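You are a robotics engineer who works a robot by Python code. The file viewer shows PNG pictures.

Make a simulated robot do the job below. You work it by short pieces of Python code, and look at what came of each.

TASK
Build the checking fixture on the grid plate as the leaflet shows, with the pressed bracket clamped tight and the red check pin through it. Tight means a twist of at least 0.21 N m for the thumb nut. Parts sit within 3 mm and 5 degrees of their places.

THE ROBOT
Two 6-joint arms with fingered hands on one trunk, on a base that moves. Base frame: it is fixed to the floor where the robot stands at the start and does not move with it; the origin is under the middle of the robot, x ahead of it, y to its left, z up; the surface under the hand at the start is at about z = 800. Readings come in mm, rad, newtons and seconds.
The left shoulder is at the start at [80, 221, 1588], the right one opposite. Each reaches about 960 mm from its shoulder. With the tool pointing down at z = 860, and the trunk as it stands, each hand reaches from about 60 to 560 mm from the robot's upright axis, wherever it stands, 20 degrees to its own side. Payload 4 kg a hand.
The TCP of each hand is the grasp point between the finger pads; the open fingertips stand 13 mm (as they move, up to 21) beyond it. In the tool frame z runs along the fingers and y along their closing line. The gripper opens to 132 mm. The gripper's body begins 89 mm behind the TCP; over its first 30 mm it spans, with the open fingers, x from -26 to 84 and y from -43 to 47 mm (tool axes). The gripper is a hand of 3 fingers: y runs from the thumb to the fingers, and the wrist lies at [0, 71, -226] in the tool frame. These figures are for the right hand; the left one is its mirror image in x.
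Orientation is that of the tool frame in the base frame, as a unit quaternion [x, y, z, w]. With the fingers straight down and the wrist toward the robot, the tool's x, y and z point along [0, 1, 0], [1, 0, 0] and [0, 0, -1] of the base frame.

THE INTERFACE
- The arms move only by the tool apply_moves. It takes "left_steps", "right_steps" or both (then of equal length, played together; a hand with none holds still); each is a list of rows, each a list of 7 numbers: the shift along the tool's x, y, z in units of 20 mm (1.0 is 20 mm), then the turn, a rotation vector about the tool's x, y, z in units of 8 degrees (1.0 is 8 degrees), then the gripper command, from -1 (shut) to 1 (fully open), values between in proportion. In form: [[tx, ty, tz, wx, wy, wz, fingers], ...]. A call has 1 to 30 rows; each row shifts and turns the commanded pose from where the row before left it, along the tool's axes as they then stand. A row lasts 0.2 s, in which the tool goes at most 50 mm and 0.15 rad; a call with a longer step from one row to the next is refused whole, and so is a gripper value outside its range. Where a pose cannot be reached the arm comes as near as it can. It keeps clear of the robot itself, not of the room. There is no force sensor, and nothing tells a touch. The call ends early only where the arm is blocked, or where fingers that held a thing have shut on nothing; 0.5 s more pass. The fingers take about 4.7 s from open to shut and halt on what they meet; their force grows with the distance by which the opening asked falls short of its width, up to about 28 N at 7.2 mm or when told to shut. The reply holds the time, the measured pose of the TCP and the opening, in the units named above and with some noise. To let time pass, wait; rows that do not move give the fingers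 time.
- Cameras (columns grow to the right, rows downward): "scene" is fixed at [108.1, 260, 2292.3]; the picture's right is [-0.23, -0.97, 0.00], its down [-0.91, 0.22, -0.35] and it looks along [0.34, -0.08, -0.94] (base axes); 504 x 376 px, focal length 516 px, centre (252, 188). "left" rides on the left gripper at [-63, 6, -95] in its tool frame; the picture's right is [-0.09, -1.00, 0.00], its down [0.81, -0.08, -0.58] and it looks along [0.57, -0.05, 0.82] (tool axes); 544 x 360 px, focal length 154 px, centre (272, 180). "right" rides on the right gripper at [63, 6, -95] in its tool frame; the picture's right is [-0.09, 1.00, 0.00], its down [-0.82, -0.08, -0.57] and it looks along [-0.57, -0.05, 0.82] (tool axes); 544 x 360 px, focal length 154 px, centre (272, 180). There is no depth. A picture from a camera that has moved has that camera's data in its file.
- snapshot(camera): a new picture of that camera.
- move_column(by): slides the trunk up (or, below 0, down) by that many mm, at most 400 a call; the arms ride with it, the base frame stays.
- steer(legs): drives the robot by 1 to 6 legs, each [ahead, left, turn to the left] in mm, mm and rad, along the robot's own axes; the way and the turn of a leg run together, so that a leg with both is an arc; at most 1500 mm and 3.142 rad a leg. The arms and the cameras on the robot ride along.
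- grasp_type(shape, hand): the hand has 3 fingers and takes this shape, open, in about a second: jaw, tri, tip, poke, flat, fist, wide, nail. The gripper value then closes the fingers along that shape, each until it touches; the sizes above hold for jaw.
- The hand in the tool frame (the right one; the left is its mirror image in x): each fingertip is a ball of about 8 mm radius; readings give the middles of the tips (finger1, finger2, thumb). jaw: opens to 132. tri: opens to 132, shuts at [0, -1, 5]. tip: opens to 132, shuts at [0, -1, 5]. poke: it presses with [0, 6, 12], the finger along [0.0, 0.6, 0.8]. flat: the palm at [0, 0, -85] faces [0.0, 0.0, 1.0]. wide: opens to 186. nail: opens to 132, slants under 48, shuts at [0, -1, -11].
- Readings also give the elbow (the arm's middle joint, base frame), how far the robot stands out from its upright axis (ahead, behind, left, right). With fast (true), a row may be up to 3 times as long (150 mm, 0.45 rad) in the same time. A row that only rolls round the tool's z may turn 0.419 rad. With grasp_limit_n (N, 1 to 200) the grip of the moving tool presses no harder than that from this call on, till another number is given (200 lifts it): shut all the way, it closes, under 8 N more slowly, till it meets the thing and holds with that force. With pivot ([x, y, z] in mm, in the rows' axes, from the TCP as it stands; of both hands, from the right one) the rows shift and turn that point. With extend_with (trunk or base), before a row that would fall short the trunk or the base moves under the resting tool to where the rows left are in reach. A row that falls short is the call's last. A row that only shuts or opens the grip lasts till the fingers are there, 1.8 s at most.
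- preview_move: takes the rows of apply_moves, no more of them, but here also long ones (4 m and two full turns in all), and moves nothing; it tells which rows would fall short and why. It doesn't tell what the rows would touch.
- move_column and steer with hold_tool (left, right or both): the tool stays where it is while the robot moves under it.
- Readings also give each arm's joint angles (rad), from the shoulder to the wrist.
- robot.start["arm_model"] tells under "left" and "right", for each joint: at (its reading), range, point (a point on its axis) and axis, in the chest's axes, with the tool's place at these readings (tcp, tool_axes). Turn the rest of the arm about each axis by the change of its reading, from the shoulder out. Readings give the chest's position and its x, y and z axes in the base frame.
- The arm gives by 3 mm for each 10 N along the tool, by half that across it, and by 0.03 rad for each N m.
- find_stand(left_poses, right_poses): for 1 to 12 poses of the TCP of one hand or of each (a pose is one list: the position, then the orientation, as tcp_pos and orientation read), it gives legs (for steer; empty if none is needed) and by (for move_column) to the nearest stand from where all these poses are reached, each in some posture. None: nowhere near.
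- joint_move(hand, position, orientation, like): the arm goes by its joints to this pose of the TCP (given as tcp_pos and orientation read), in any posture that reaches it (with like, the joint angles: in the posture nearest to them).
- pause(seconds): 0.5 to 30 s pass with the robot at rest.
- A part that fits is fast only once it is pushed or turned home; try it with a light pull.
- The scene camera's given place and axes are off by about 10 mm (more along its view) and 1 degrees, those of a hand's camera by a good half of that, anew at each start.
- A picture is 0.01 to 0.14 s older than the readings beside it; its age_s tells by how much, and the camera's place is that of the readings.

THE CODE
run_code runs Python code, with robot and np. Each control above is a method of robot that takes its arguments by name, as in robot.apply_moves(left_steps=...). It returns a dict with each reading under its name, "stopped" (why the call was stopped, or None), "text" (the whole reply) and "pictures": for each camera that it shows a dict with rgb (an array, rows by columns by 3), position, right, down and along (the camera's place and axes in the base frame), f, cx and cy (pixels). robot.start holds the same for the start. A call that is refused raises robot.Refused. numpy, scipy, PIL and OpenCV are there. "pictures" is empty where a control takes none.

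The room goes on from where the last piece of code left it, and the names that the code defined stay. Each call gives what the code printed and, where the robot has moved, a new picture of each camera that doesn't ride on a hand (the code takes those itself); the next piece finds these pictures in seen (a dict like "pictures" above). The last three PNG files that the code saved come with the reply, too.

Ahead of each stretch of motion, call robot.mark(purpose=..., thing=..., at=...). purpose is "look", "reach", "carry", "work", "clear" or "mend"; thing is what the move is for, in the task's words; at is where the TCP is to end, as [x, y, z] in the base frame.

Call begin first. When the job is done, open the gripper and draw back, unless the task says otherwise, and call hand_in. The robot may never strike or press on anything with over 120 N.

Request:
begin()

```text
The code runs in /workdir/runs/start0.
time: 0.0
left_tcp_pos: [452.6, 622.5, 984.9]
left_orientation: [0.707, 0.707, -0.001, -0.001]
left_width: 131.8
left_shape: jaw
left_fingertips: [[-11.6, 74.5, 5.4], [11.6, 73.2, 5.6], [0.1, -75.0, 4.5]]
left_joint angles: [0.74, 0.698, 0.0, 0.653, -0.469, -1.869, -0.759]
left_elbow: [279.8, 405.7, 1326.6]
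right_tcp_pos: [660.2, -252.8, 1049.9]
right_orientation: [0.707, 0.707, -0.003, -0.001]
right_width: 132.0
right_shape: jaw
right_fingertips: [[11.8, 73.6, 5.0], [-12.0, 73.9, 5.3], [-0.2, -75.5, 4.8]]
right_joint angles: [0.052, 0.944, 0.0, 0.377, -0.037, -2.019, -0.056]
right_elbow: [408.3, -238.8, 1397.0]
trunk travel left (down, up): [-840.0, 0.0]
robot x, y, heading: [2.1, -0.8, -0.001]
stands out: [788.0, 290.0, 679.0, 294.0]
chest position: [5.4, 1.9, 1587.4]
chest axes: [[1.0, 0.0, -0.0034], [0.0, 1.0, -0.001], [0.0034, 0.001, 1.0]]
at 0 s; pictures: scene
```

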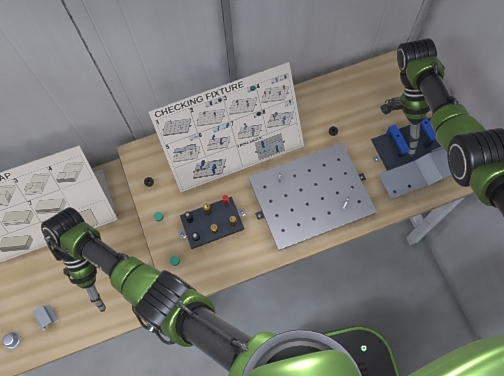

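```python
from PIL import Image
import cv2, json
print(robot.start.keys())
print(robot.start['arm_model'])
def save(p,name,scale=1,crop=None):
    im=Image.fromarray(np.asarray(p['rgb']).astype(np.uint8))
    if crop: im=im.crop(crop)
    if scale!=1: im=im.resize((int(im.width*scale),int(im.height*scale)),Image.LANCZOS)
    im.save(name)
S0=robot.snapshot(camera='scene'); L0=robot.snapshot(camera='left'); R0=robot.snapshot(camera='right')
print(S0.keys()); print(S0['text'])
s0=S0['pictures']['scene']; l0=L0['pictures']['left']; r0=R0['pictures']['right']
for p in (s0,l0,r0): print({k:v for k,v in p.items() if k!='rgb'})
save(s0,'s0.png',3); save(l0,'l0.png',2.5); save(r0,'r0.png',2.5)
```

```text
dict_keys(['stopped', 'text', 'time', 'left_tcp_pos', 'left_orientation', 'left_width', 'left_shape', 'left_fingertips', 'left_joint angles', 'left_elbow', 'right_tcp_pos', 'right_orientation', 'right_width', 'right_shape', 'right_fingertips', 'right_joint angles', 'right_elbow', 'trunk travel left (down, up)', 'robot x, y, heading', 'stands out', 'chest position', 'chest axes', 'pictures', 'arm_model'])
{'left': {'at': [0.74054, 0.69778, 0.0, 0.65206, -0.46932, -1.86837, -0.75957], 'range': [[-1.8675, 1.8675], [-1.15192, 2.16421], [0.0, 0.0], [0.03491, 2.56563], [-2.86234, 2.86234], [-2.00713, 2.00713], [-3.00197, 3.00197]], 'point': [[74.2, 219.1, 104.2], [74.5, 219.2, 0.6], [128.2, 268.1, -85.3], [274.7, 401.7, -261.5], [347.6, 468.2, -322.2], [515.3, 621.3, -372.4], [470.6, 621.4, -426.3]], 'axis': [[-0.0034, -0.001, 1.0], [0.6747, -0.7381, 0.0016], [0.0, 0.0, 0.0], [0.6747, -0.7381, 0.0016], [-0.7209, -0.6585, 0.2161], [0.5301, -0.7247, -0.4402], [0.6382, -0.0007, 0.7698]], 'slides': [False, False, False, False, False, False, False], 'tcp': [445.9, 621.5, -598.4], 'tool_axes':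 [[0.0, 1.0, 0.0009], [1.0, 0.0, 0.0059], [0.0059, 0.0009, -1.0]]}, 'right': {'at': [0.05166, 0.94492, 0.0, 0.37682, -0.03665, -2.02004, -0.0555], 'range': [[-1.8675, 1.8675], [-1.15192, 2.16421], [0.0, 0.0], [0.03491, 2.56563], [-2.86234, 2.86234], [-2.00713, 2.00713], [-3.00197, 3.00197]], 'point': [[74.2, -222.6, 103.8], [74.5, -222.5, 0.2], [165.8, -227.1, -65.4], [400.9, -239.1, -187.6], [497.7, -244.0, -251.0], [723.0, -255.6, -307.6], [678.1, -255.5, -361.3]], 'axis': [[0.0034, 0.001, -1.0], [-0.0516, -0.9987, -0.0012], [0.0, 0.0, 0.0], [-0.0516, -0.9987, -0.0012], [0.9687, -0.0497, -0.2431], [-0.0426, -0.9985, 0.0344], [-0.6409, 0.0009, -0.7676]], 'slides': [False, False, False, False, False, False, False], 'tcp': [652.9, -255.3, -533.3], 'tool_axes': [[0.0, 1.0, 0.0011], [1.0, 0.0, 0.0024], [0.0024, 0.0011, -1.0]]}}
dict_keys(['stopped', 'text', 'taken', 'pictures'])
taken
{'position': array([ 108.1,  260. , 2292.3]), 'right': array([-0.2325, -0.9726,  0.    ]), 'down': array([-0.9098,  0.2175, -0.3535]), 'along': array([ 0.3439, -0.0822, -0.9354]), 'f': 516.5, 'cx': 252.0, 'cy': 188.0, 'age_s': 0.107}
{'position': array([ 456.6,  560.6, 1081. ]), 'right': array([-0.9958, -0.0919, -0.0011]), 'down': array([-0.0757,  0.8145,  0.5752]), 'along': array([-0.052 ,  0.5728, -0.818 ]), 'f': 154.5, 'cx': 272.0, 'cy': 180.0, 'age_s': 0.1}
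{'position': array([ 667.4, -188.6, 1144.7]), 'right': array([ 0.9956, -0.0938, -0.0035]), 'down': array([-0.0747, -0.8141,  0.5759]), 'along': array([-0.0568, -0.5731, -0.8175]), 'f': 154.5, 'cx': 272.0, 'cy': 180.0, 'age_s': 0.109}
at 0 s; pictures: s0.png, l0.png, r0.png
```

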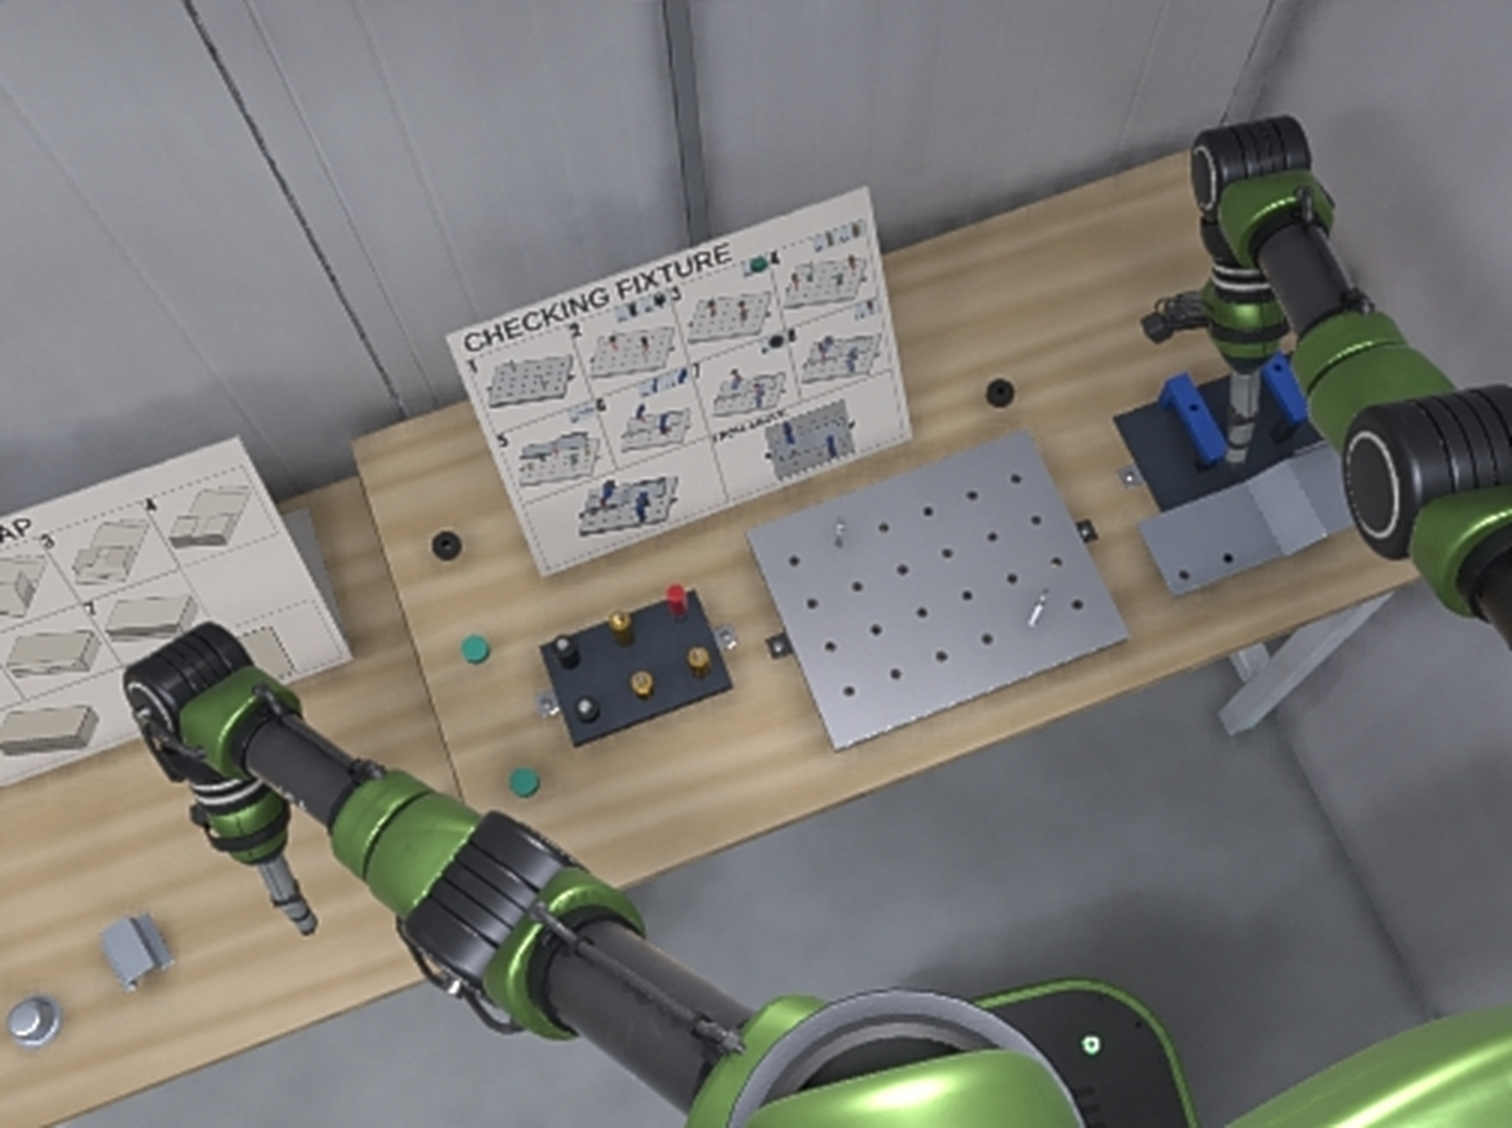

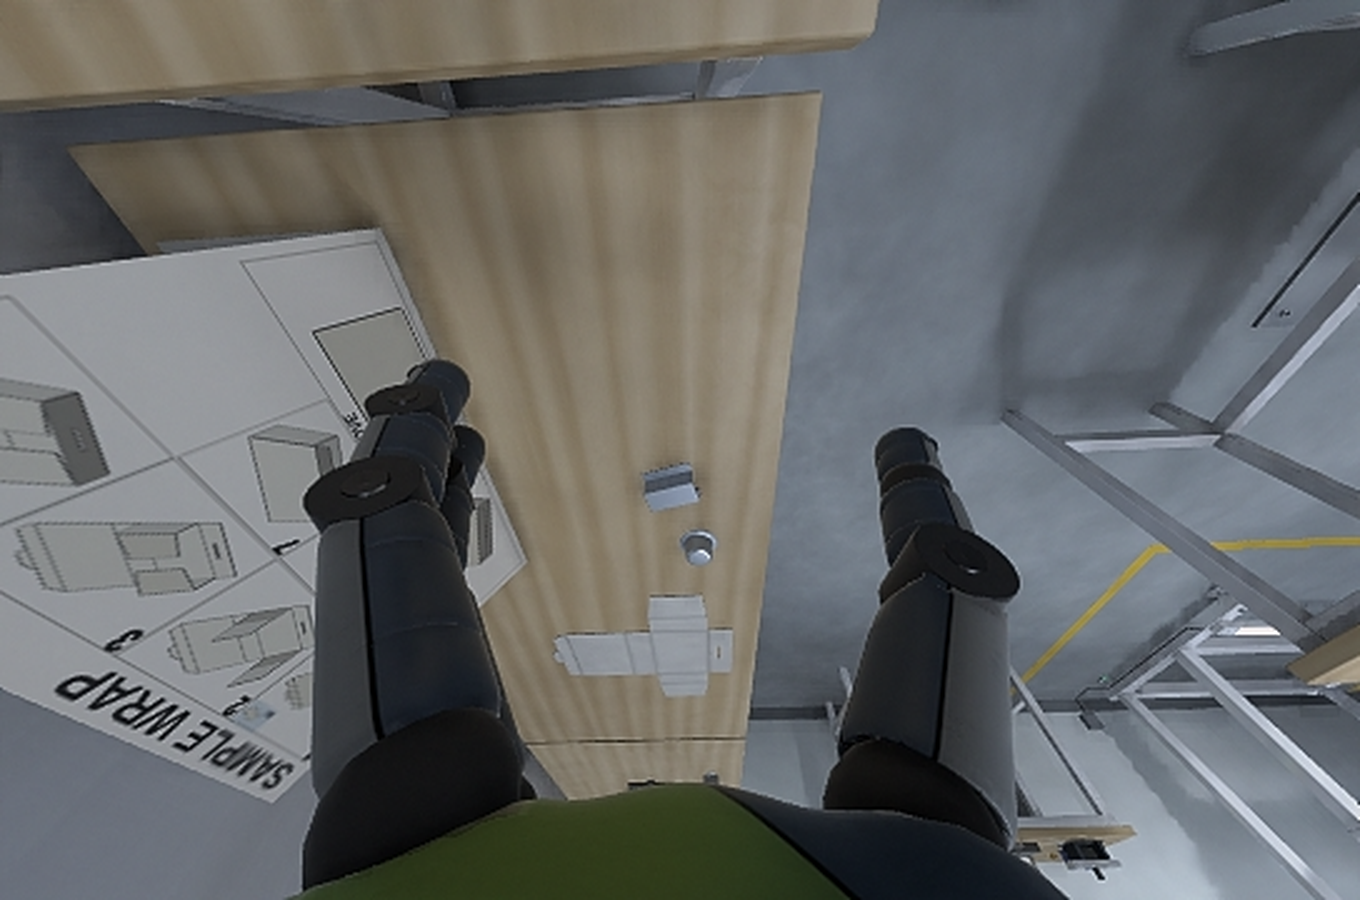

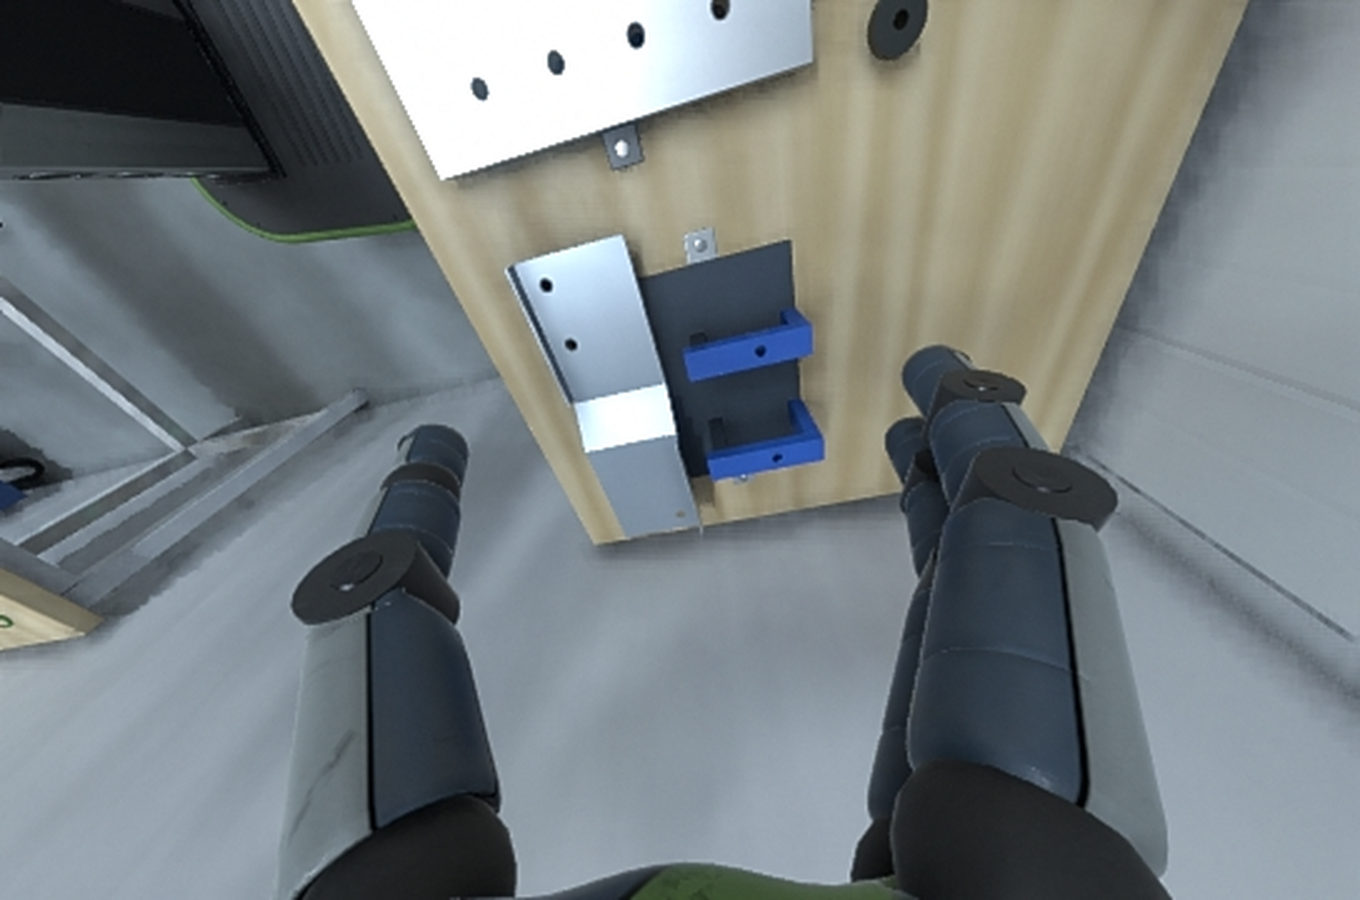

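```python
def avg(cam,n=8):
    ps=[robot.snapshot(camera=cam)['pictures'][cam] for _ in range(n)]
    p=dict(ps[0]); p['rgb']=np.mean([np.asarray(q['rgb'],float) for q in ps],0)
    for k in ('position','right','down','along'): p[k]=np.mean([q[k] for q in ps],0)
    return p
s0=avg('scene',16)
save(s0,'a.png',8,(140,55,315,200)); save(s0,'b.png',7,(135,130,385,275)); save(s0,'c.png',8,(320,95,480,215))
```

```text
at 0 s; pictures: a.png, b.png, c.png
```

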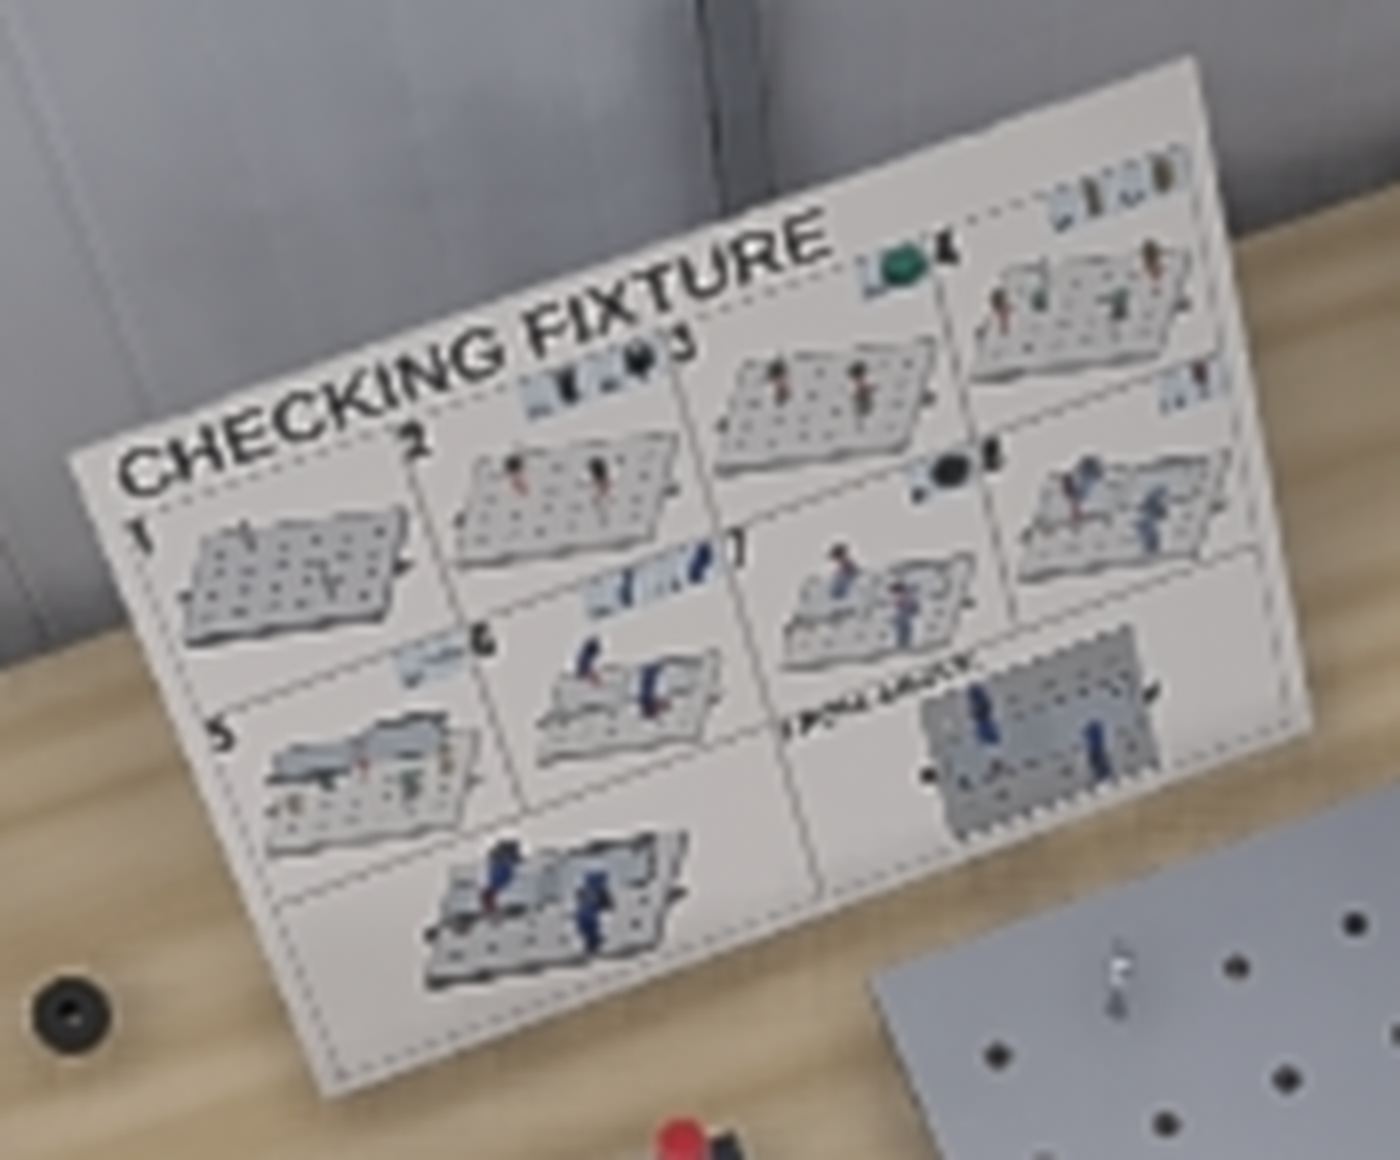

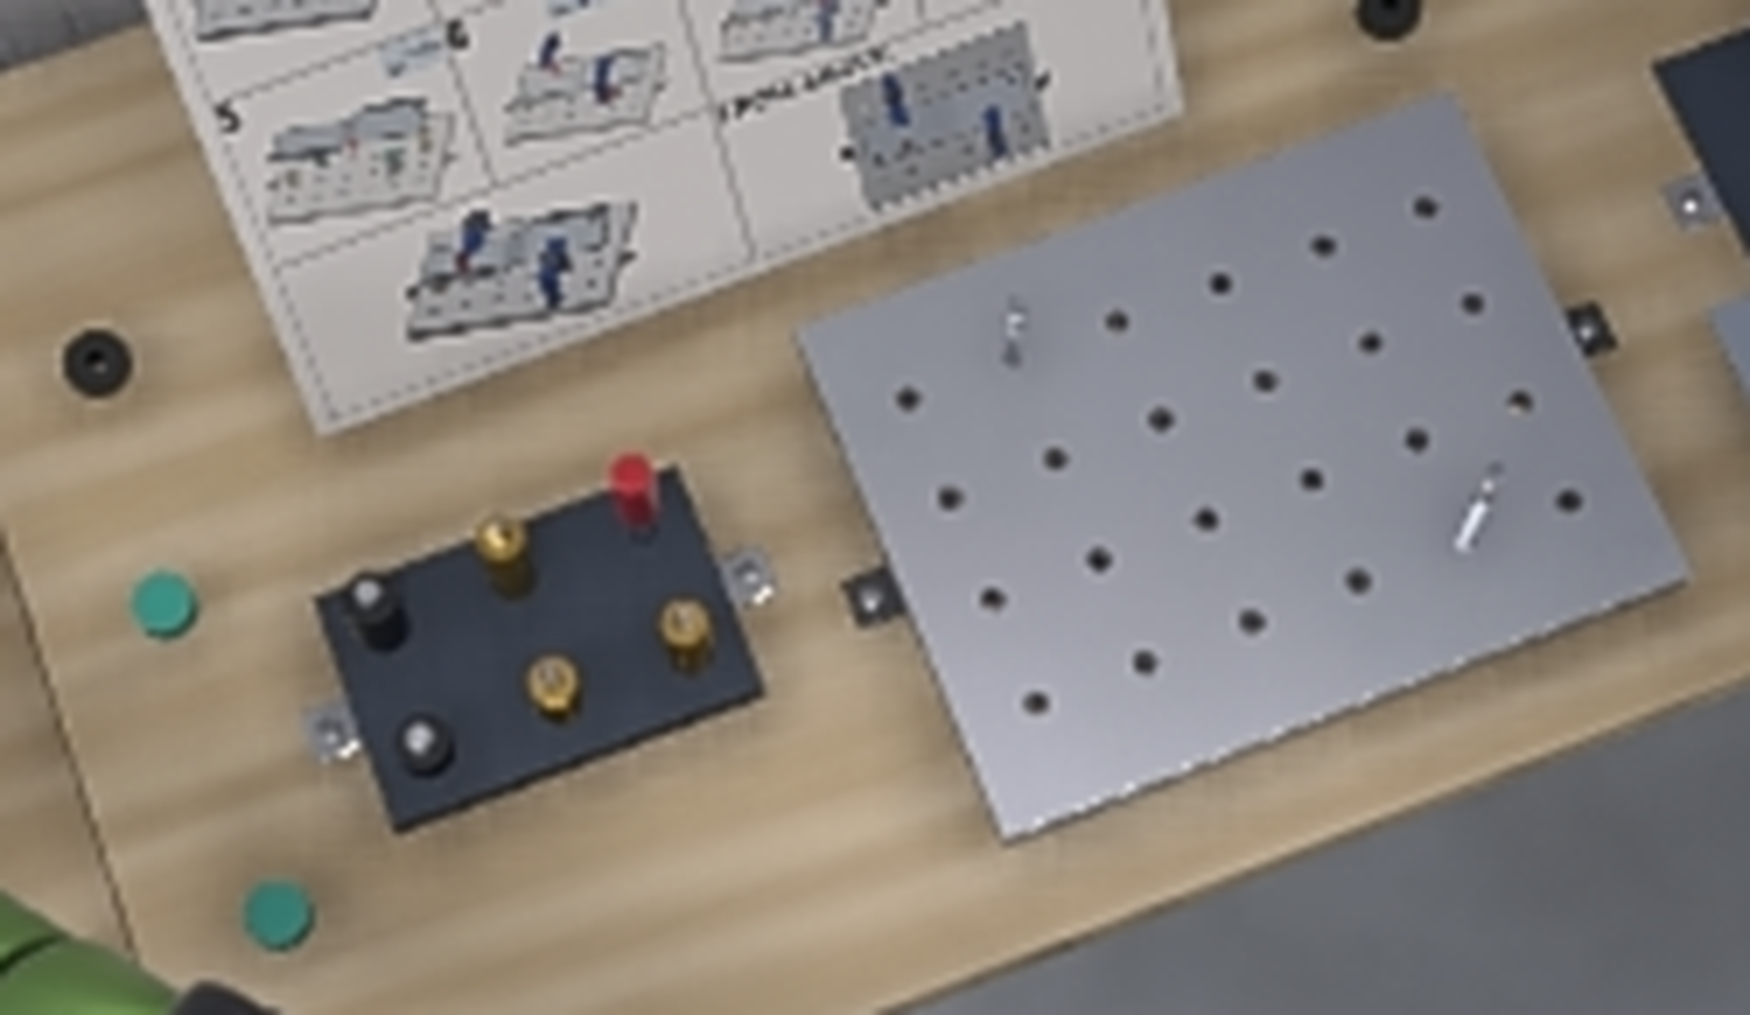

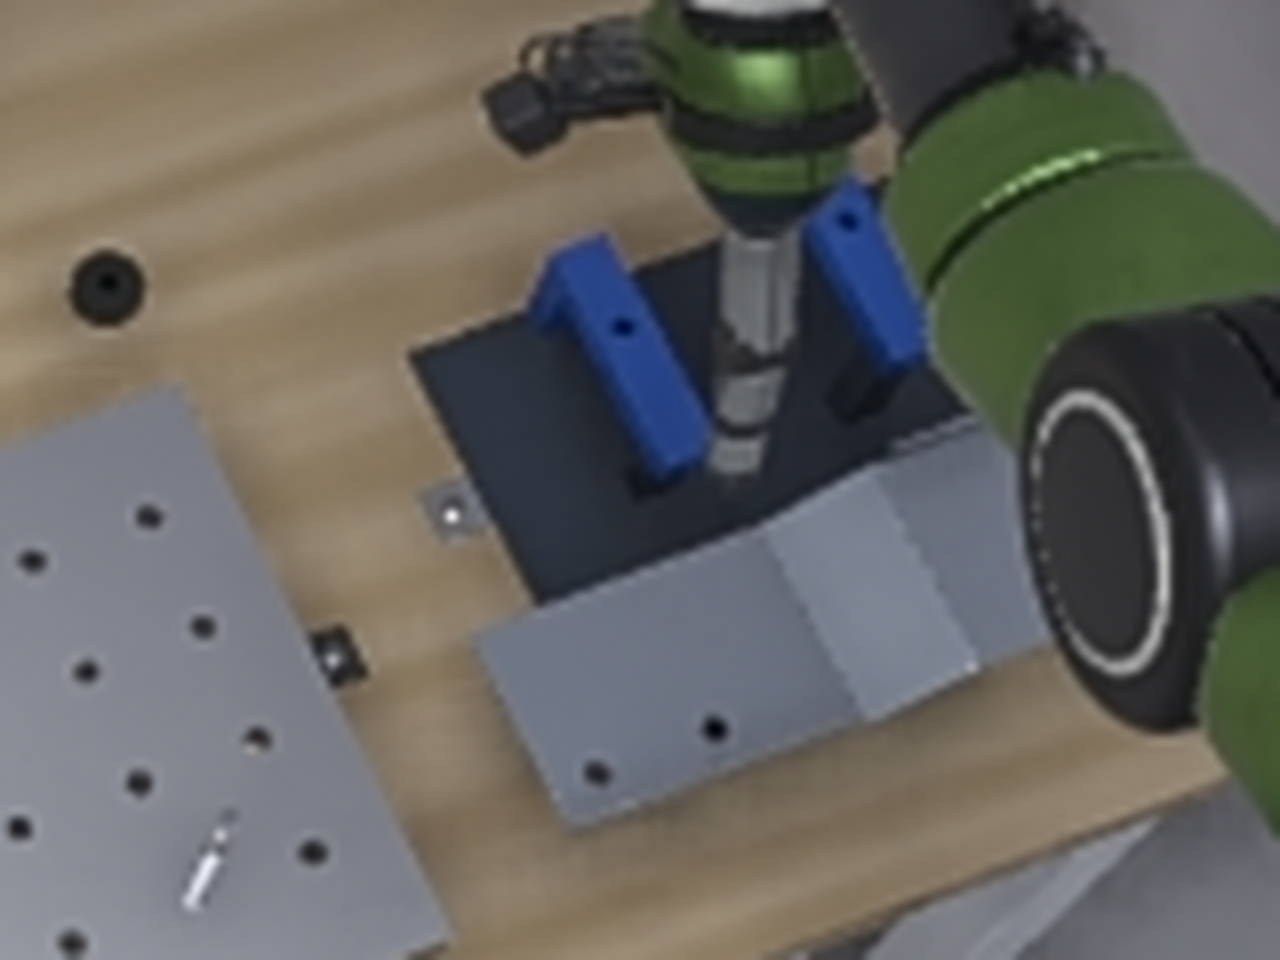

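```python
from scipy.spatial.transform import Rotation as Rot
from scipy.optimize import least_squares
np.set_printoptions(precision=2,suppress=True,linewidth=150)
r0=avg('right',8); l0=avg('left',4)
def ray(p,u,v):
    d=np.array(p['along'])+(u-p['cx'])/p['f']*np.array(p['right'])+(v-p['cy'])/p['f']*np.array(p['down'])
    return np.array(p['position'],float),d/np.linalg.norm(d)
def onz(p,u,v,z):
    o,d=ray(p,u,v); return o+d*(z-o[2])/d[2]
def proj(p,X):
    X=np.asarray(X,float)-p['position']; z=X@p['along']
    return np.stack([p['cx']+p['f']*(X@p['right'])/z,p['cy']+p['f']*(X@p['down'])/z],-1)
def tri(*obs):
    A=np.zeros((3,3));b=np.zeros(3);rs=[]
    for p,u,v in obs:
        o,d=ray(p,u,v);M=np.eye(3)-np.outer(d,d);A+=M;b+=M@o;rs.append((M,o))
    X=np.linalg.solve(A,b); return X,np.array([np.linalg.norm(M@(X-o)) for M,o in rs])
b=lambda x,y:(s0,135+x/7,130+y/7)
c=lambda x,y:(s0,320+x/8,95+y/8)
a=lambda x,y:(s0,140+x/8,55+y/8)
rr=lambda x,y:(r0,x/2.5,y/2.5)
for n,o1,o2 in [('h1',b(1569,500),rr(480,88)),('h2',b(1520,401),rr(556,62)),('h3',b(1472,303),rr(636,35)),('h4',b(1425,207),rr(720,8)),('tab',b(1587,330),rr(622,148)),('tab2',c(452,514),rr(700,245)),('bh1',c(597,773),rr(546,286)),('bh2',c(714,729),rr(571,345)),('st1',c(623,326),rr(761,351)),('st2',c(848,220),rr(777,457)),('nut',c(108,282),rr(901,19)),('pc',b(1690,577),rr(441,179)),('pc2',b(1452,90),rr(812,62))]:
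    print(n,*tri(o1,o2))
for n,o in [('leafBL',a(328,1097)),('leafBR',a(1312,730)),('nutL',b(97,362)),('g1',b(164,604)),('g2',b(278,913)),('trayc',b(315,598)),('t',b(678,466)),('t',b(764,692)),('t',b(398,832))]:
    print(n,onz(*o,800),onz(*o,900))
```

```text
h1 [ 539.7  -151.35  835.32] [21.51 21.51]
h2 [ 587.79 -144.73  842.22] [21.22 21.22]
h3 [ 633.89 -138.39  853.4 ] [20.05 20.05]
h4 [ 676.85 -132.49  867.02] [17.67 17.67]
tab [ 616.55 -185.92  828.36] [21.72 21.72]
tab2 [ 664.88 -249.9   818.09] [22.57 22.57]
bh1 [ 543.58 -269.99  811.88] [20.79 20.79]
bh2 [ 550.17 -324.98  798.69] [19.75 19.75]
st1 [ 732.86 -358.57  771.76] [20.21 20.21]
st2 [ 767.11 -498.15  741.36] [4.82 4.82]
nut [ 754.63 -143.69  902.06] [10.9 10.9]
pc [ 493.6  -192.31  824.37] [20.98 20.98]
pc2 [ 716.59 -156.2   892.59] [15.93 15.93]
leafBL [694.37 344.67 800.  ] [655.08 339.   900.  ]
leafBR [756.53 -65.34 800.  ] [713.08 -43.54 900.  ]
nutL [751.44 435.3  800.  ] [708.33 423.56 900.  ]
g1 [633.58 425.54 800.  ] [598.37 414.45 900.  ]
g2 [488.55 402.16 800.  ] [463.05 392.64 900.  ]
trayc [621.08 361.55 800.  ] [586.7  354.74 900.  ]
t [643.76 195.54 800.  ] [607.87 199.86 900.  ]
t [534.81 182.24 800.  ] [506.22 187.45 900.  ]
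t [510.98 346.57 800.  ] [483.98 340.77 900.  ]
at 0 s; pictures: none, as the robot has not moved
```

```python
st=robot.start
def T(st,h): return np.array(st[h+'_tcp_pos'],float),Rot.from_quat(st[h+'_orientation'])
for h in ('left','right'):
    p,R=T(st,h)
    tips=p+R.apply(np.array(st[h+'_fingertips']))
    print(h,tips,proj(s0,tips)*3, proj(l0 if h=='left' else r0,tips)*2.5)
for z in (800,850,880,900,920):
    print(z,[onz(*rr(*q),z) for q in [(480,88),(556,62),(636,35),(720,8)]], [onz(*b(*q),z) for q in [(1569,500),(1520,401),(1472,303),(1425,207)]])
save(s0,'a.png',8,(60,260,140,340))
```

```text
left [[527.08 610.9  979.29]
 [525.78 634.1  979.09]
 [377.59 622.6  980.61]] [[250.01 747.71]
 [223.47 755.28]
 [257.06 921.24]] [[413.7  368.47]
 [440.59 437.36]
 [911.91 445.99]]
right [[ 733.77 -241.01 1044.45]
 [ 734.07 -264.82 1044.22]
 [ 584.67 -253.01 1045.53]] [[1128.05  305.94]
 [1152.54  300.52]
 [1194.28  446.08]] [[934.63 378.55]
 [913.82 447.46]
 [440.82 454.74]]
800 [array([ 539.66, -127.96,  800.  ]), array([ 592.92, -120.69,  800.  ]), array([ 645.81, -113.63,  800.  ]), array([ 698.16, -107.19,  800.  ])] [array([ 537.84, -179.67,  800.  ]), array([ 587.09, -172.69,  800.  ]), array([ 636.79, -165.85,  800.  ]), array([ 686.49, -159.03,  800.  ])]
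850 [array([ 558.19, -136.75,  850.  ]), array([ 603.73, -130.54,  850.  ]), array([ 648.94, -124.51,  850.  ]), array([ 693.7, -119. ,  850. ])] [array([ 523.44, -164.94,  850.  ]), array([ 571.04, -158.19,  850.  ]), array([ 619.08, -151.59,  850.  ]), array([ 667.11, -144.99,  850.  ])]
880 [array([ 569.3 , -142.03,  880.  ]), array([ 610.21, -136.45,  880.  ]), array([ 650.82, -131.03,  880.  ]), array([ 691.02, -126.09,  880.  ])] [array([ 514.8, -156.1,  880. ]), array([ 561.41, -149.49,  880.  ]), array([ 608.45, -143.02,  880.  ]), array([ 655.49, -136.56,  880.  ])]
900 [array([ 576.72, -145.55,  900.  ]), array([ 614.53, -140.39,  900.  ]), array([ 652.07, -135.38,  900.  ]), array([ 689.24, -130.81,  900.  ])] [array([ 509.04, -150.21,  900.  ]), array([ 554.99, -143.69,  900.  ]), array([ 601.37, -137.32,  900.  ]), array([ 647.74, -130.95,  900.  ])]
920 [array([ 584.13, -149.07,  920.  ]), array([ 618.85, -144.33,  920.  ]), array([ 653.32, -139.73,  920.  ]), array([ 687.45, -135.53,  920.  ])] [array([ 503.28, -144.32,  920.  ]), array([ 548.57, -137.9 ,  920.  ]), array([ 594.28, -131.61,  920.  ]), array([ 639.98, -125.33,  920.  ])]
at 0 s; pictures: a.png
```

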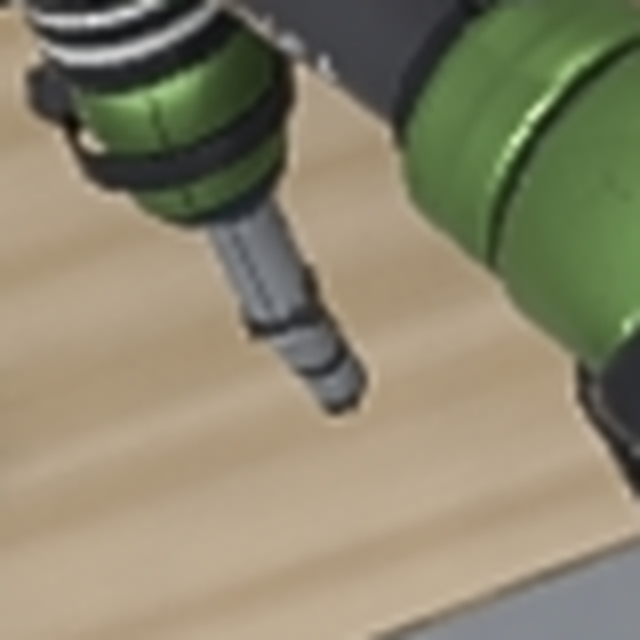

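```python
def corr(p,d):
    # d: rotvec(rad, camera axes) + shift(mm, camera axes)
    M=np.stack([p['right'],p['down'],p['along']],1); U,_,Vt=np.linalg.svd(M); M=U@Vt
    M2=M@Rot.from_rotvec(d[:3]).as_matrix()
    q=dict(p); q['right'],q['down'],q['along']=M2.T; q['position']=np.array(p['position'])+M@d[3:6]
    return q
def blob(p,u,v,r=3,dark=True):
    g=np.asarray(p['rgb'],float).mean(2)
    for _ in range(3):
        yy,xx=np.mgrid[int(v-r-2):int(v+r+3),int(u-r-2):int(u+r+3)]
        yy=yy.clip(0,g.shape[0]-1);xx=xx.clip(0,g.shape[1]-1)
        d=np.hypot(xx+.5-u,yy+.5-v); G=g[yy,xx]
        bg=np.median(G[(d>r)&(d<r+1.5)])
        w=((bg-G) if dark else (G-bg)); w=np.clip(w-0.15*w[d<=r].max(),0,None)*(d<=r)
        u=((xx+.5)*w).sum()/w.sum(); v=((yy+.5)*w).sum()/w.sum()
    return u,v
# grid: (col 0..5 from left, row 0..3 from far)
gs={(0,0):(908,399),(2,0):(1117,321),(3,0):(1221,283),(4,0):(1323,245),(5,0):(1425,207),(0,1):(950,498),(1,1):(1056,458),(2,1):(1161,419),(3,1):(1266,381),(4,1):(1370,342),(5,1):(1472,303),(0,2):(992,598),(1,2):(1099,559),(2,2):(1206,519),(3,2):(1312,479),(4,2):(1417,440),(5,2):(1520,401),(0,3):(1036,703),(1,3):(1144,662),(2,3):(1252,621),(3,3):(1358,581),(5,3):(1569,500)}
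gs={k:blob(s0,*b(*v)[1:]) for k,v in gs.items()}
gr={(5,3):(480,88),(5,2):(556,62),(5,1):(636,35)}
gr={k:blob(r0,*rr(*v)[1:],r=7) for k,v in gr.items()}
def gpt(g,cidx,ridx,dz=0):
    x0,y0,z0,th,pitch=g
    ex=np.array([np.cos(th),np.sin(th),0]); ey=np.array([-np.sin(th),np.cos(th),0])
    return np.array([x0,y0,z0+dz])+ex*(1.5-ridx)*pitch+ey*(2.5-cidx)*pitch
def res(x):
    S=corr(s0,x[:6]);Rr=corr(r0,x[6:12]);g=x[12:17]
    r=[x[:3]/0.02,x[3:6]/np.array([10,10,20]),x[6:9]/0.01,x[9:12]/6,[(g[4]-50)/0.1]]
    for k,v in gs.items(): r.append((proj(S,gpt(g,*k))-v)/0.2)
    for k,v in gr.items(): r.append((proj(Rr,gpt(g,*k))-v)/0.3)
    r.append((proj(S,[377.59,622.6,980.61])-[102.6,309])/1); r.append((proj(S,[584.67,-253.01,1045.53])-[411.9,152.7])/1)
    r.append((proj(Rr,[584.67,-253.01,1045.53])-np.array([435,456])/2.5)/2); r.append((proj(Rr,[733.77,-241.01,1044.45])-np.array([936,378])/2.5)/2)
    return np.concatenate(r)
sol=least_squares(res,np.r_[np.zeros(12),600,0,815,0.13,50],x_scale='jac');x=sol.x
print(np.degrees(x[:3]),x[3:6],np.degrees(x[6:9]),x[9:12],x[12:],np.degrees(x[15]),sol.cost)
sc=corr(s0,x[:6]); rc=corr(r0,x[6:12]); G=x[12:17].copy()
b=lambda x,y:(sc,135+x/7,130+y/7)
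c=lambda x,y:(sc,320+x/8,95+y/8)
a=lambda x,y:(sc,140+x/8,55+y/8)
rr=lambda x,y:(rc,x/2.5,y/2.5)
for n,o1,o2 in [('tab',b(1587,330),rr(622,148)),('tab2',c(452,514),rr(700,245)),('bh1',c(597,773),rr(546,286)),('bh2',c(714,729),rr(571,345)),('st1',c(623,326),rr(761,351)),('st2',c(848,220),rr(777,457)),('nut',c(108,282),rr(901,19)),('pc',b(1690,577),rr(441,179)),('pc2',b(1452,90),rr(812,62))]:
    print(n,*tri(o1,o2))
for n,o in [('leafBL',a(328,1097)),('leafBR',a(1312,730)),('nutL',b(97,362)),('g1',b(164,604)),('g2',b(278,913)),('trayc',b(315,598)),('t',b(678,466)),('t',b(764,692)),('t',b(398,832))]:
    print(n,onz(*o,800),onz(*o,820))
BL=onz(*a(328,1097),800);BR=onz(*a(1312,730),800)
for z in (900,950,1000,1050):
    TL=onz(*a(68,455),z);TR=onz(*a(1192,55),z);print(z,TL,TR,np.linalg.norm(TL-TR),np.linalg.norm(BL-BR),np.linalg.norm(TL-BL))
```

```text
[ 0.37 -1.45  0.11] [ -3.56  -0.45 -15.79] [-0.43  0.38  0.15] [ 0.11 -0.82  2.  ] [607.27  -2.13 821.35   0.14  49.93] 7.987028815973011 5.596188501972705
tab [ 630.42 -171.4   807.39] [0.02 0.02]
tab2 [ 679.93 -236.29  802.47] [0.24 0.24]
bh1 [ 556.84 -251.03  819.54] [0.2 0.2]
bh2 [ 563.86 -300.29  818.64] [0.01 0.01]
st1 [ 720.96 -307.72  853.55] [0.83 0.83]
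st2 [ 735.89 -400.31  869.97] [1.38 1.38]
nut [ 802.25 -129.01  819.24] [0.86 0.86]
pc [ 505.77 -176.78  819.45] [0.43 0.43]
pc2 [ 751.48 -142.87  823.11] [0.15 0.15]
leafBL [716.87 388.52 800.  ] [708.74 386.88 820.  ]
leafBR [779.29 -26.01 800.  ] [770.33 -22.15 820.  ]
nutL [775.41 481.41 800.  ] [766.5  478.53 820.  ]
g1 [654.89 470.4  800.  ] [647.58 467.67 820.  ]
g2 [506.96 445.32 800.  ] [501.61 442.92 820.  ]
trayc [642.08 405.1  800.  ] [634.94 403.23 820.  ]
t [665.07 236.7  800.  ] [657.62 237.07 820.  ]
t [554.26 222.49 800.  ] [548.28 223.05 820.  ]
t [529.87 388.96 800.  ] [524.22 387.31 820.  ]
900 [963.21 431.76 900.  ] [1035.87  -38.18  900.  ] 475.52110795393907 419.1984868075844 269.3606265460467
950 [932.68 425.82 950.  ] [1002.76  -27.42  950.  ] 458.62543396722634 419.1984868075844 265.45521920305464
1000 [ 902.15  419.88 1000.  ] [ 969.65  -16.66 1000.  ] 441.72975998051345 419.1984868075844 274.43156489767557
1050 [ 871.62  413.95 1050.  ] [ 936.53   -5.9  1050.  ] 424.83408599380067 419.1984868075844 295.11655047356226
at 0 s; pictures: none, as the robot has not moved
```

```python
AM=robot.start['arm_model']
def rod(ax,t):
    K=np.array([[0,-ax[2],ax[1]],[ax[2],0,-ax[0]],[-ax[1],ax[0],0]]);return np.eye(3)+np.sin(t)*K+(1-np.cos(t))*K@K
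IDX=[0,1,3,4,5,6]
MD={h:dict(at=np.array(AM[h]['at'])[IDX],rg=np.array(AM[h]['range'])[IDX],pt=np.array(AM[h]['point'])[IDX],ax=np.array([np.array(AM[h]['axis'][i])/np.linalg.norm(AM[h]['axis'][i]) for i in IDX]),tcp=np.array(AM[h]['tcp']),R=Rot.from_matrix(np.array(AM[h]['tool_axes']).T).as_matrix()) for h in AM}
def fk(h,q):
    m=MD[h];R=np.eye(3);t=np.zeros(3);P=[];A=[]
    for i in range(6):
        P.append(R@m['pt'][i]+t);A.append(R@m['ax'][i])
        Ri=rod(m['ax'][i],q[i]-m['at'][i]); t=t+R@(m['pt'][i]-Ri@m['pt'][i]); R=R@Ri
    return R@m['tcp']+t,R@m['R'],np.array(P),np.array(A)
def ik(h,p,R,q0,it=60):
    q=np.array(q0,float);m=MD[h]
    for _ in range(it):
        t,Rc,P,A=fk(h,q)
        e=np.r_[(p-t)/300,cv2.Rodrigues(R@Rc.T)[0].ravel()]
        n=np.linalg.norm(e)
        if n<1e-4: break
        J=np.vstack([np.cross(A,t-P).T/300,A.T])
        dq=J.T@np.linalg.solve(J@J.T+(1e-5+0.02*n*n)*np.eye(6),e)
        s=np.abs(dq).max()
        if s>0.4: dq*=0.4/s
        q=np.clip(q+dq,m['rg'][:,0],m['rg'][:,1])
    return q,n
def margin(h,q): rg=MD[h]['rg'];return np.minimum(q-rg[:,0],rg[:,1]-q).min()
R_DOWN=np.array([[0,1,0],[1,0,0],[0,0,-1.]]).T
def Rz(d): return Rot.from_euler('z',d,degrees=True).as_matrix()
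def Rdown(yaw,pitch=0,roll=0):
    # yaw about base z; pitch>0 leans the fingers forward (toward tool +y)
    return Rz(yaw)@R_DOWN@Rot.from_euler('x',-pitch,degrees=True).as_matrix()@Rot.from_euler('y',roll,degrees=True).as_matrix()
def yawrange(h,p,chest,head=0):
    out=[]
    for sgn in (-1,1):
        q=MD[h]['at'].copy();last=None
        for y in range(0,sgn*181,sgn*10):
            q2,n=ik(h,Rz(-head)@(np.array(p)-chest),Rz(-head)@Rdown(y),q)
            if n<1e-3 and margin(h,q2)>0.05: q=q2;out.append(y)
    out=sorted(set(out));segs=[]
    for y in out:
        if segs and y-segs[-1][1]==10: segs[-1][1]=y
        else: segs.append([y,y])
    return segs
print('base front',onz(sc,1080/3,980/3,250),onz(sc,1080/3,980/3,350),'table edge',onz(sc,625/3,888/3,800),onz(sc,1410/3,582/3,800),'leg',onz(sc,1235/3,730/3,0))
pts={'trayL':('left',[600,380,850]),'nutL':('left',[768,479,815]),'g2':('left',[503,444,810]),'stud1L':('left',gpt(G,1,0,70)),'stud2L':('left',gpt(G,4,3,80)),'h50L':('left',gpt(G,5,0,40)),'stud1R':('right',gpt(G,1,0,70)),'stud2R':('right',gpt(G,4,3,80)),'nutR':('right',[802,-129,815]),'st2':('right',[736,-400,860]),'br':('right',[590,-370,830]),'brHi':('right',[607,0,950])}
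for dx,dz in [(0,-150),(0,-250),(120,-100),(120,-200),(200,-100)]:
    ch=np.array([5.4+dx,1.9,1587.4+dz]);print(dx,dz)
    for k,(h,p) in pts.items(): print('   ',k,yawrange(h,p,ch))
```

```text
base front [ 232.73 -140.86  250.  ] [ 226.46 -121.15  350.  ] table edge [380.82 368.19 800.  ] [ 501.33 -479.29  800.  ] leg [ 548.41 -528.85    0.  ]
0 -150
    trayL [[-150, -30], [60, 180]]
    nutL []
    g2 [[-140, -30], [80, 180]]
    stud1L [[-180, -80], [50, 150]]
    stud2L [[-180, -100], [30, 130]]
    h50L []
    stud1R [[-140, -90], [140, 180]]
    stud2R [[-150, -70], [100, 180]]
    nutR []
    st2 [[-180, -160], [130, 150]]
    br [[-180, -50], [10, 150]]
    brHi [[-140, -60], [100, 180]]
0 -250
    trayL [[-150, -70], [100, 180]]
    nutL []
    g2 [[-140, -60], [110, 180]]
    stud1L [[-180, -90], [70, 150]]
    stud2L [[-180, -130], [60, 130]]
    h50L [[-180, -150], [90, 140]]
    stud1R [[-140, -50], [110, 180]]
    stud2R [[-150, -90], [120, 180]]
    nutR []
    st2 [[-180, -120], [90, 150]]
    br [[-180, -100], [60, 150]]
    brHi [[-140, -80], [120, 180]]
120 -100
    trayL [[-150, -40], [80, 180]]
    nutL [[-150, -130]]
    g2 [[-130, -20], [90, 180]]
    stud1L [[-180, -80], [50, 150]]
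    stud2L [[-180, -110], [30, 130]]
    h50L [[-180, -130], [70, 130]]
    stud1R [[-130, -10], [70, 180]]
    stud2R [[-150, -60], [100, 180]]
    nutR [[-160, -130], [140, 180]]
    st2 [[-180, -90], [50, 150]]
    br [[-180, -80], [30, 150]]
    brHi [[-140, -60], [110, 180]]
120 -200
    trayL [[-140, -70], [110, 180]]
    nutL [[-140, -70], [120, 180]]
    g2 [[-130, -50], [120, 180]]
    stud1L [[-180, -110], [70, 150]]
    stud2L [[-180, -140], [50, 120]]
    h50L [[-180, -80], [10, 130]]
    stud1R [[-130, -50], [110, 180]]
    stud2R [[-140, -80], [120, 180]]
    nutR [[-160, -70], [90, 180]]
    st2 [[-180, -90], [50, 150]]
    br [[-180, -100], [60, 150]]
    brHi [[-140, -80], [130, 180]]
200 -100
    trayL [[-140, -40], [90, 180]]
    nutL [[-140, -60], [120, 180]]
    g2 [[-120, -10], [100, 180]]
    stud1L [[-180, -90], [60, 150]]
    stud2L [[-180, -130], [30, 120]]
    h50L [[-180, -70], [0, 130]]
    stud1R [[-130, -30], [100, 180]]
    stud2R [[-140, -60], [110, 180]]
    nutR [[-160, -60], [80, 180]]
    st2 [[-180, -70], [30, 150]]
    br [[-180, -90], [40, 140]]
    brHi [[-130, -60], [120, 180]]
at 0 s; pictures: none, as the robot has not moved
```

```python
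pts['h51L']=('left',gpt(G,5,1,50)); pts['h42L']=('left',gpt(G,4,2,40)); pts.pop('h50L',None); pts['st1']=('right',[721,-308,850]); pts['trayLhi']=('left',[600,380,930]); pts['h11L']=('left',gpt(G,1,1,15))
for dx,dy,dz,hd in [(150,0,0,0),(200,0,0,0),(240,0,0,0),(200,-40,-30,8),(240,-40,-20,8)]:
    ch=np.array([5.4+dx,1.9+dy,1587.4+dz]);print(dx,dy,dz,hd)
    for k,(h,p) in pts.items(): print('   ',k,yawrange(h,p,ch,hd))
```

```text
150 0 0 0
    trayL [[-150, 180]]
    nutL []
    g2 [[-130, 180]]
    stud1L [[-180, 150]]
    stud2L [[-180, -60], [-30, 120]]
    stud1R [[-50, -50], [120, 180]]
    stud2R [[-150, -30], [80, 180]]
    nutR []
    st2 [[-180, -130], [90, 90]]
    br [[-180, 150]]
    brHi [[-140, -30], [90, 180]]
    h51L [[-180, -150], [70, 130]]
    h42L [[-180, -100], [20, 130]]
    st1 [[-180, -100], [80, 160]]
    trayLhi [[-150, -30], [80, 180]]
    h11L [[-180, 150]]
200 0 0 0
    trayL [[-140, 180]]
    nutL []
    g2 [[-130, 180]]
    stud1L [[-180, -40], [10, 150]]
    stud2L [[-180, -90], [-10, 120]]
    stud1R [[-130, -10], [90, 180]]
    stud2R [[-140, -30], [80, 180]]
    nutR [[-160, -150], [170, 180]]
    st2 [[-180, -100], [50, 150]]
    br [[-180, 140]]
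    brHi [[-130, -30], [100, 180]]
    h51L [[-180, -120], [40, 130]]
    h42L [[-180, 130]]
    st1 [[-180, -50], [30, 160]]
    trayLhi [[-140, -40], [90, 180]]
    h11L [[-180, 150]]
240 0 0 0
    trayL [[-140, 180]]
    nutL [[-140, -110], [170, 180]]
    g2 [[-120, 180]]
    stud1L [[-180, -60], [20, 150]]
    stud2L [[-180, -100], [-10, 110]]
    stud1R [[-130, 180]]
    stud2R [[-140, -30], [90, 180]]
    nutR [[-160, -110], [130, 180]]
    st2 [[-180, -50], [10, 150]]
    br [[-180, 140]]
    brHi [[-130, -30], [110, 180]]
    h51L [[-180, -100], [0, 120]]
    h42L [[-180, 120]]
    st1 [[-180, 160]]
    trayLhi [[-140, -30], [90, 180]]
    h11L [[-180, 140]]
200 -40 -30 8
    trayL [[-140, 10], [40, 180]]
    nutL []
    g2 [[-130, 180]]
    stud1L [[-180, -60], [30, 150]]
    stud2L [[-180, -100], [10, 130]]
    stud1R [[-130, 180]]
    stud2R [[-130, -30], [100, 180]]
    nutR [[-160, -90], [120, 180]]
    st2 [[-180, 150]]
    br [[-180, -50], [10, 150]]
    brHi [[-130, -30], [110, 180]]
    h51L [[-180, -90], [20, 130]]
    h42L [[-180, 130]]
    st1 [[-180, 160]]
    trayLhi [[-140, -40], [100, 180]]
    h11L [[-180, 150]]
240 -40 -20 8
    trayL [[-140, 10], [50, 180]]
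    nutL [[-140, -140]]
    g2 [[-120, 180]]
    stud1L [[-180, -60], [30, 150]]
    stud2L [[-180, -100], [10, 120]]
    stud1R [[-120, 180]]
    stud2R [[-130, -20], [100, 180]]
    nutR [[-160, -60], [90, 180]]
    st2 [[-180, 150]]
    br [[-180, -50], [-10, 140]]
    brHi [[-120, -30], [120, 180]]
    h51L [[-180, -60], [-20, 130]]
    h42L [[-180, 130]]
    st1 [[-180, -30], [10, 160]]
    trayLhi [[-140, -40], [100, 180]]
    h11L [[-180, 150]]
at 0 s; pictures: none, as the robot has not moved
```

```python
print('wrap leaflet BR',tri((sc,352/3,660/3),(l0,381/2.5,229/2.5)))
print('block',tri((sc,35/3,1018/3),(l0,699/2.5,550/2.5)))
for z in (800,850,900,950): print('wrap TR',onz(sc,238/3,437/3,z))
print('table back',onz(sc,1190/3,155/3,800),onz(sc,352/3,440/3,800))
for n,o in [('rest tall',(385,628)),('rest short',(428,752)),('loc tall',(512,582)),('loc a',(560,703)),('loc b',(688,655)),('red',(638,530))]: print(n,onz(*b(*o),820))
eu=(BR-BL)/np.linalg.norm(BR-BL); ef=np.cross([0,0,1],eu); ev=ef*0.5+np.array([0,0,0.866]); nn=np.cross(eu,ev); print(eu,ev,nn)
def leaf(u,v,d=0): return BL+eu*u+ev*(297-v)+nn*d
print(proj(sc,leaf(0,0)),a(68,455)[1:],proj(sc,leaf(420,0)),a(1192,55)[1:])
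def rect(p,u0,u1,v0,v1,s,fn=None):
    U,V=np.meshgrid(np.arange(u0,u1,1/s),np.arange(v0,v1,1/s))
    X=(fn or leaf)(U[...,None],V[...,None]); uv=proj(p,X).astype(np.float32)-0.5
    return cv2.remap(np.asarray(p['rgb'],np.float32),uv[...,0],uv[...,1],cv2.INTER_CUBIC).clip(0,255).astype(np.uint8)
Image.fromarray(rect(sc,-10,430,-10,307,3)).save('a.png')
Rlook=np.stack([ev,np.cross(-nn,ev),-nn],1)
ch=np.array([205,2,1487.])
for v in (30,115,190):
    print(leaf(240,v,40),ik('left',leaf(240,v,40)-ch,Rlook,MD['left']['at']))
for y in (-82,-100,-120): print(ik('left',np.array([600,380,850])-ch,Rdown(y),[0.3,0.3,1.2,-0.5,-1.6,-2]))
```

```text
wrap leaflet BR (array([711.99, 619.47, 696.41]), array([0.84, 0.84]))
block (array([397.74, 962.68, 738.39]), array([3.75, 3.75]))
wrap TR [954.34 683.27 800.  ]
wrap TR [926.13 669.38 850.  ]
wrap TR [897.92 655.5  900.  ]
wrap TR [869.7  641.61 950.  ]
table back [1052.68 -430.46  800.  ] [921.2  562.52 800.  ]
rest tall [614.44 376.11 820.  ]
rest short [555.66 368.37 820.  ]
loc tall [622.12 318.52 820.  ]
loc a [563.83 309.15 820.  ]
loc b [572.02 251.21 820.  ]
red [632.68 260.33 820.  ]
[ 0.15 -0.99  0.  ] [0.49 0.07 0.87] [-0.86 -0.13  0.5 ]
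[149.57 112.77] (148.5, 111.875) [289.6   63.43] (289.0, 61.875)
[ 850.36  165.92 1051.22] (array([-0.38,  0.1 ,  1.71, -1.12, -1.42, -0.69]), np.float64(4.8926011265745e-05))
[808.34 159.59 977.61] (array([-0.44, -0.  ,  1.62, -1.16, -1.39, -0.48]), np.float64(4.465855245280386e-05))
[771.26 154.   912.66] (array([-0.5 , -0.06,  1.48, -1.19, -1.37, -0.28]), np.float64(6.4370642503164245e-09))
(array([ 0.26, -0.11,  1.68, -0.69, -1.5 , -1.67]), np.float64(5.1911487170306907e-08))
(array([ 0.28, -0.16,  1.73, -0.64, -1.29, -1.93]), np.float64(2.7870749477965894e-07))
(array([ 0.33, -0.21,  1.78, -0.5 , -1.07, -2.29]), np.float64(2.325549296064204e-06))
at 0 s; pictures: a.png
```

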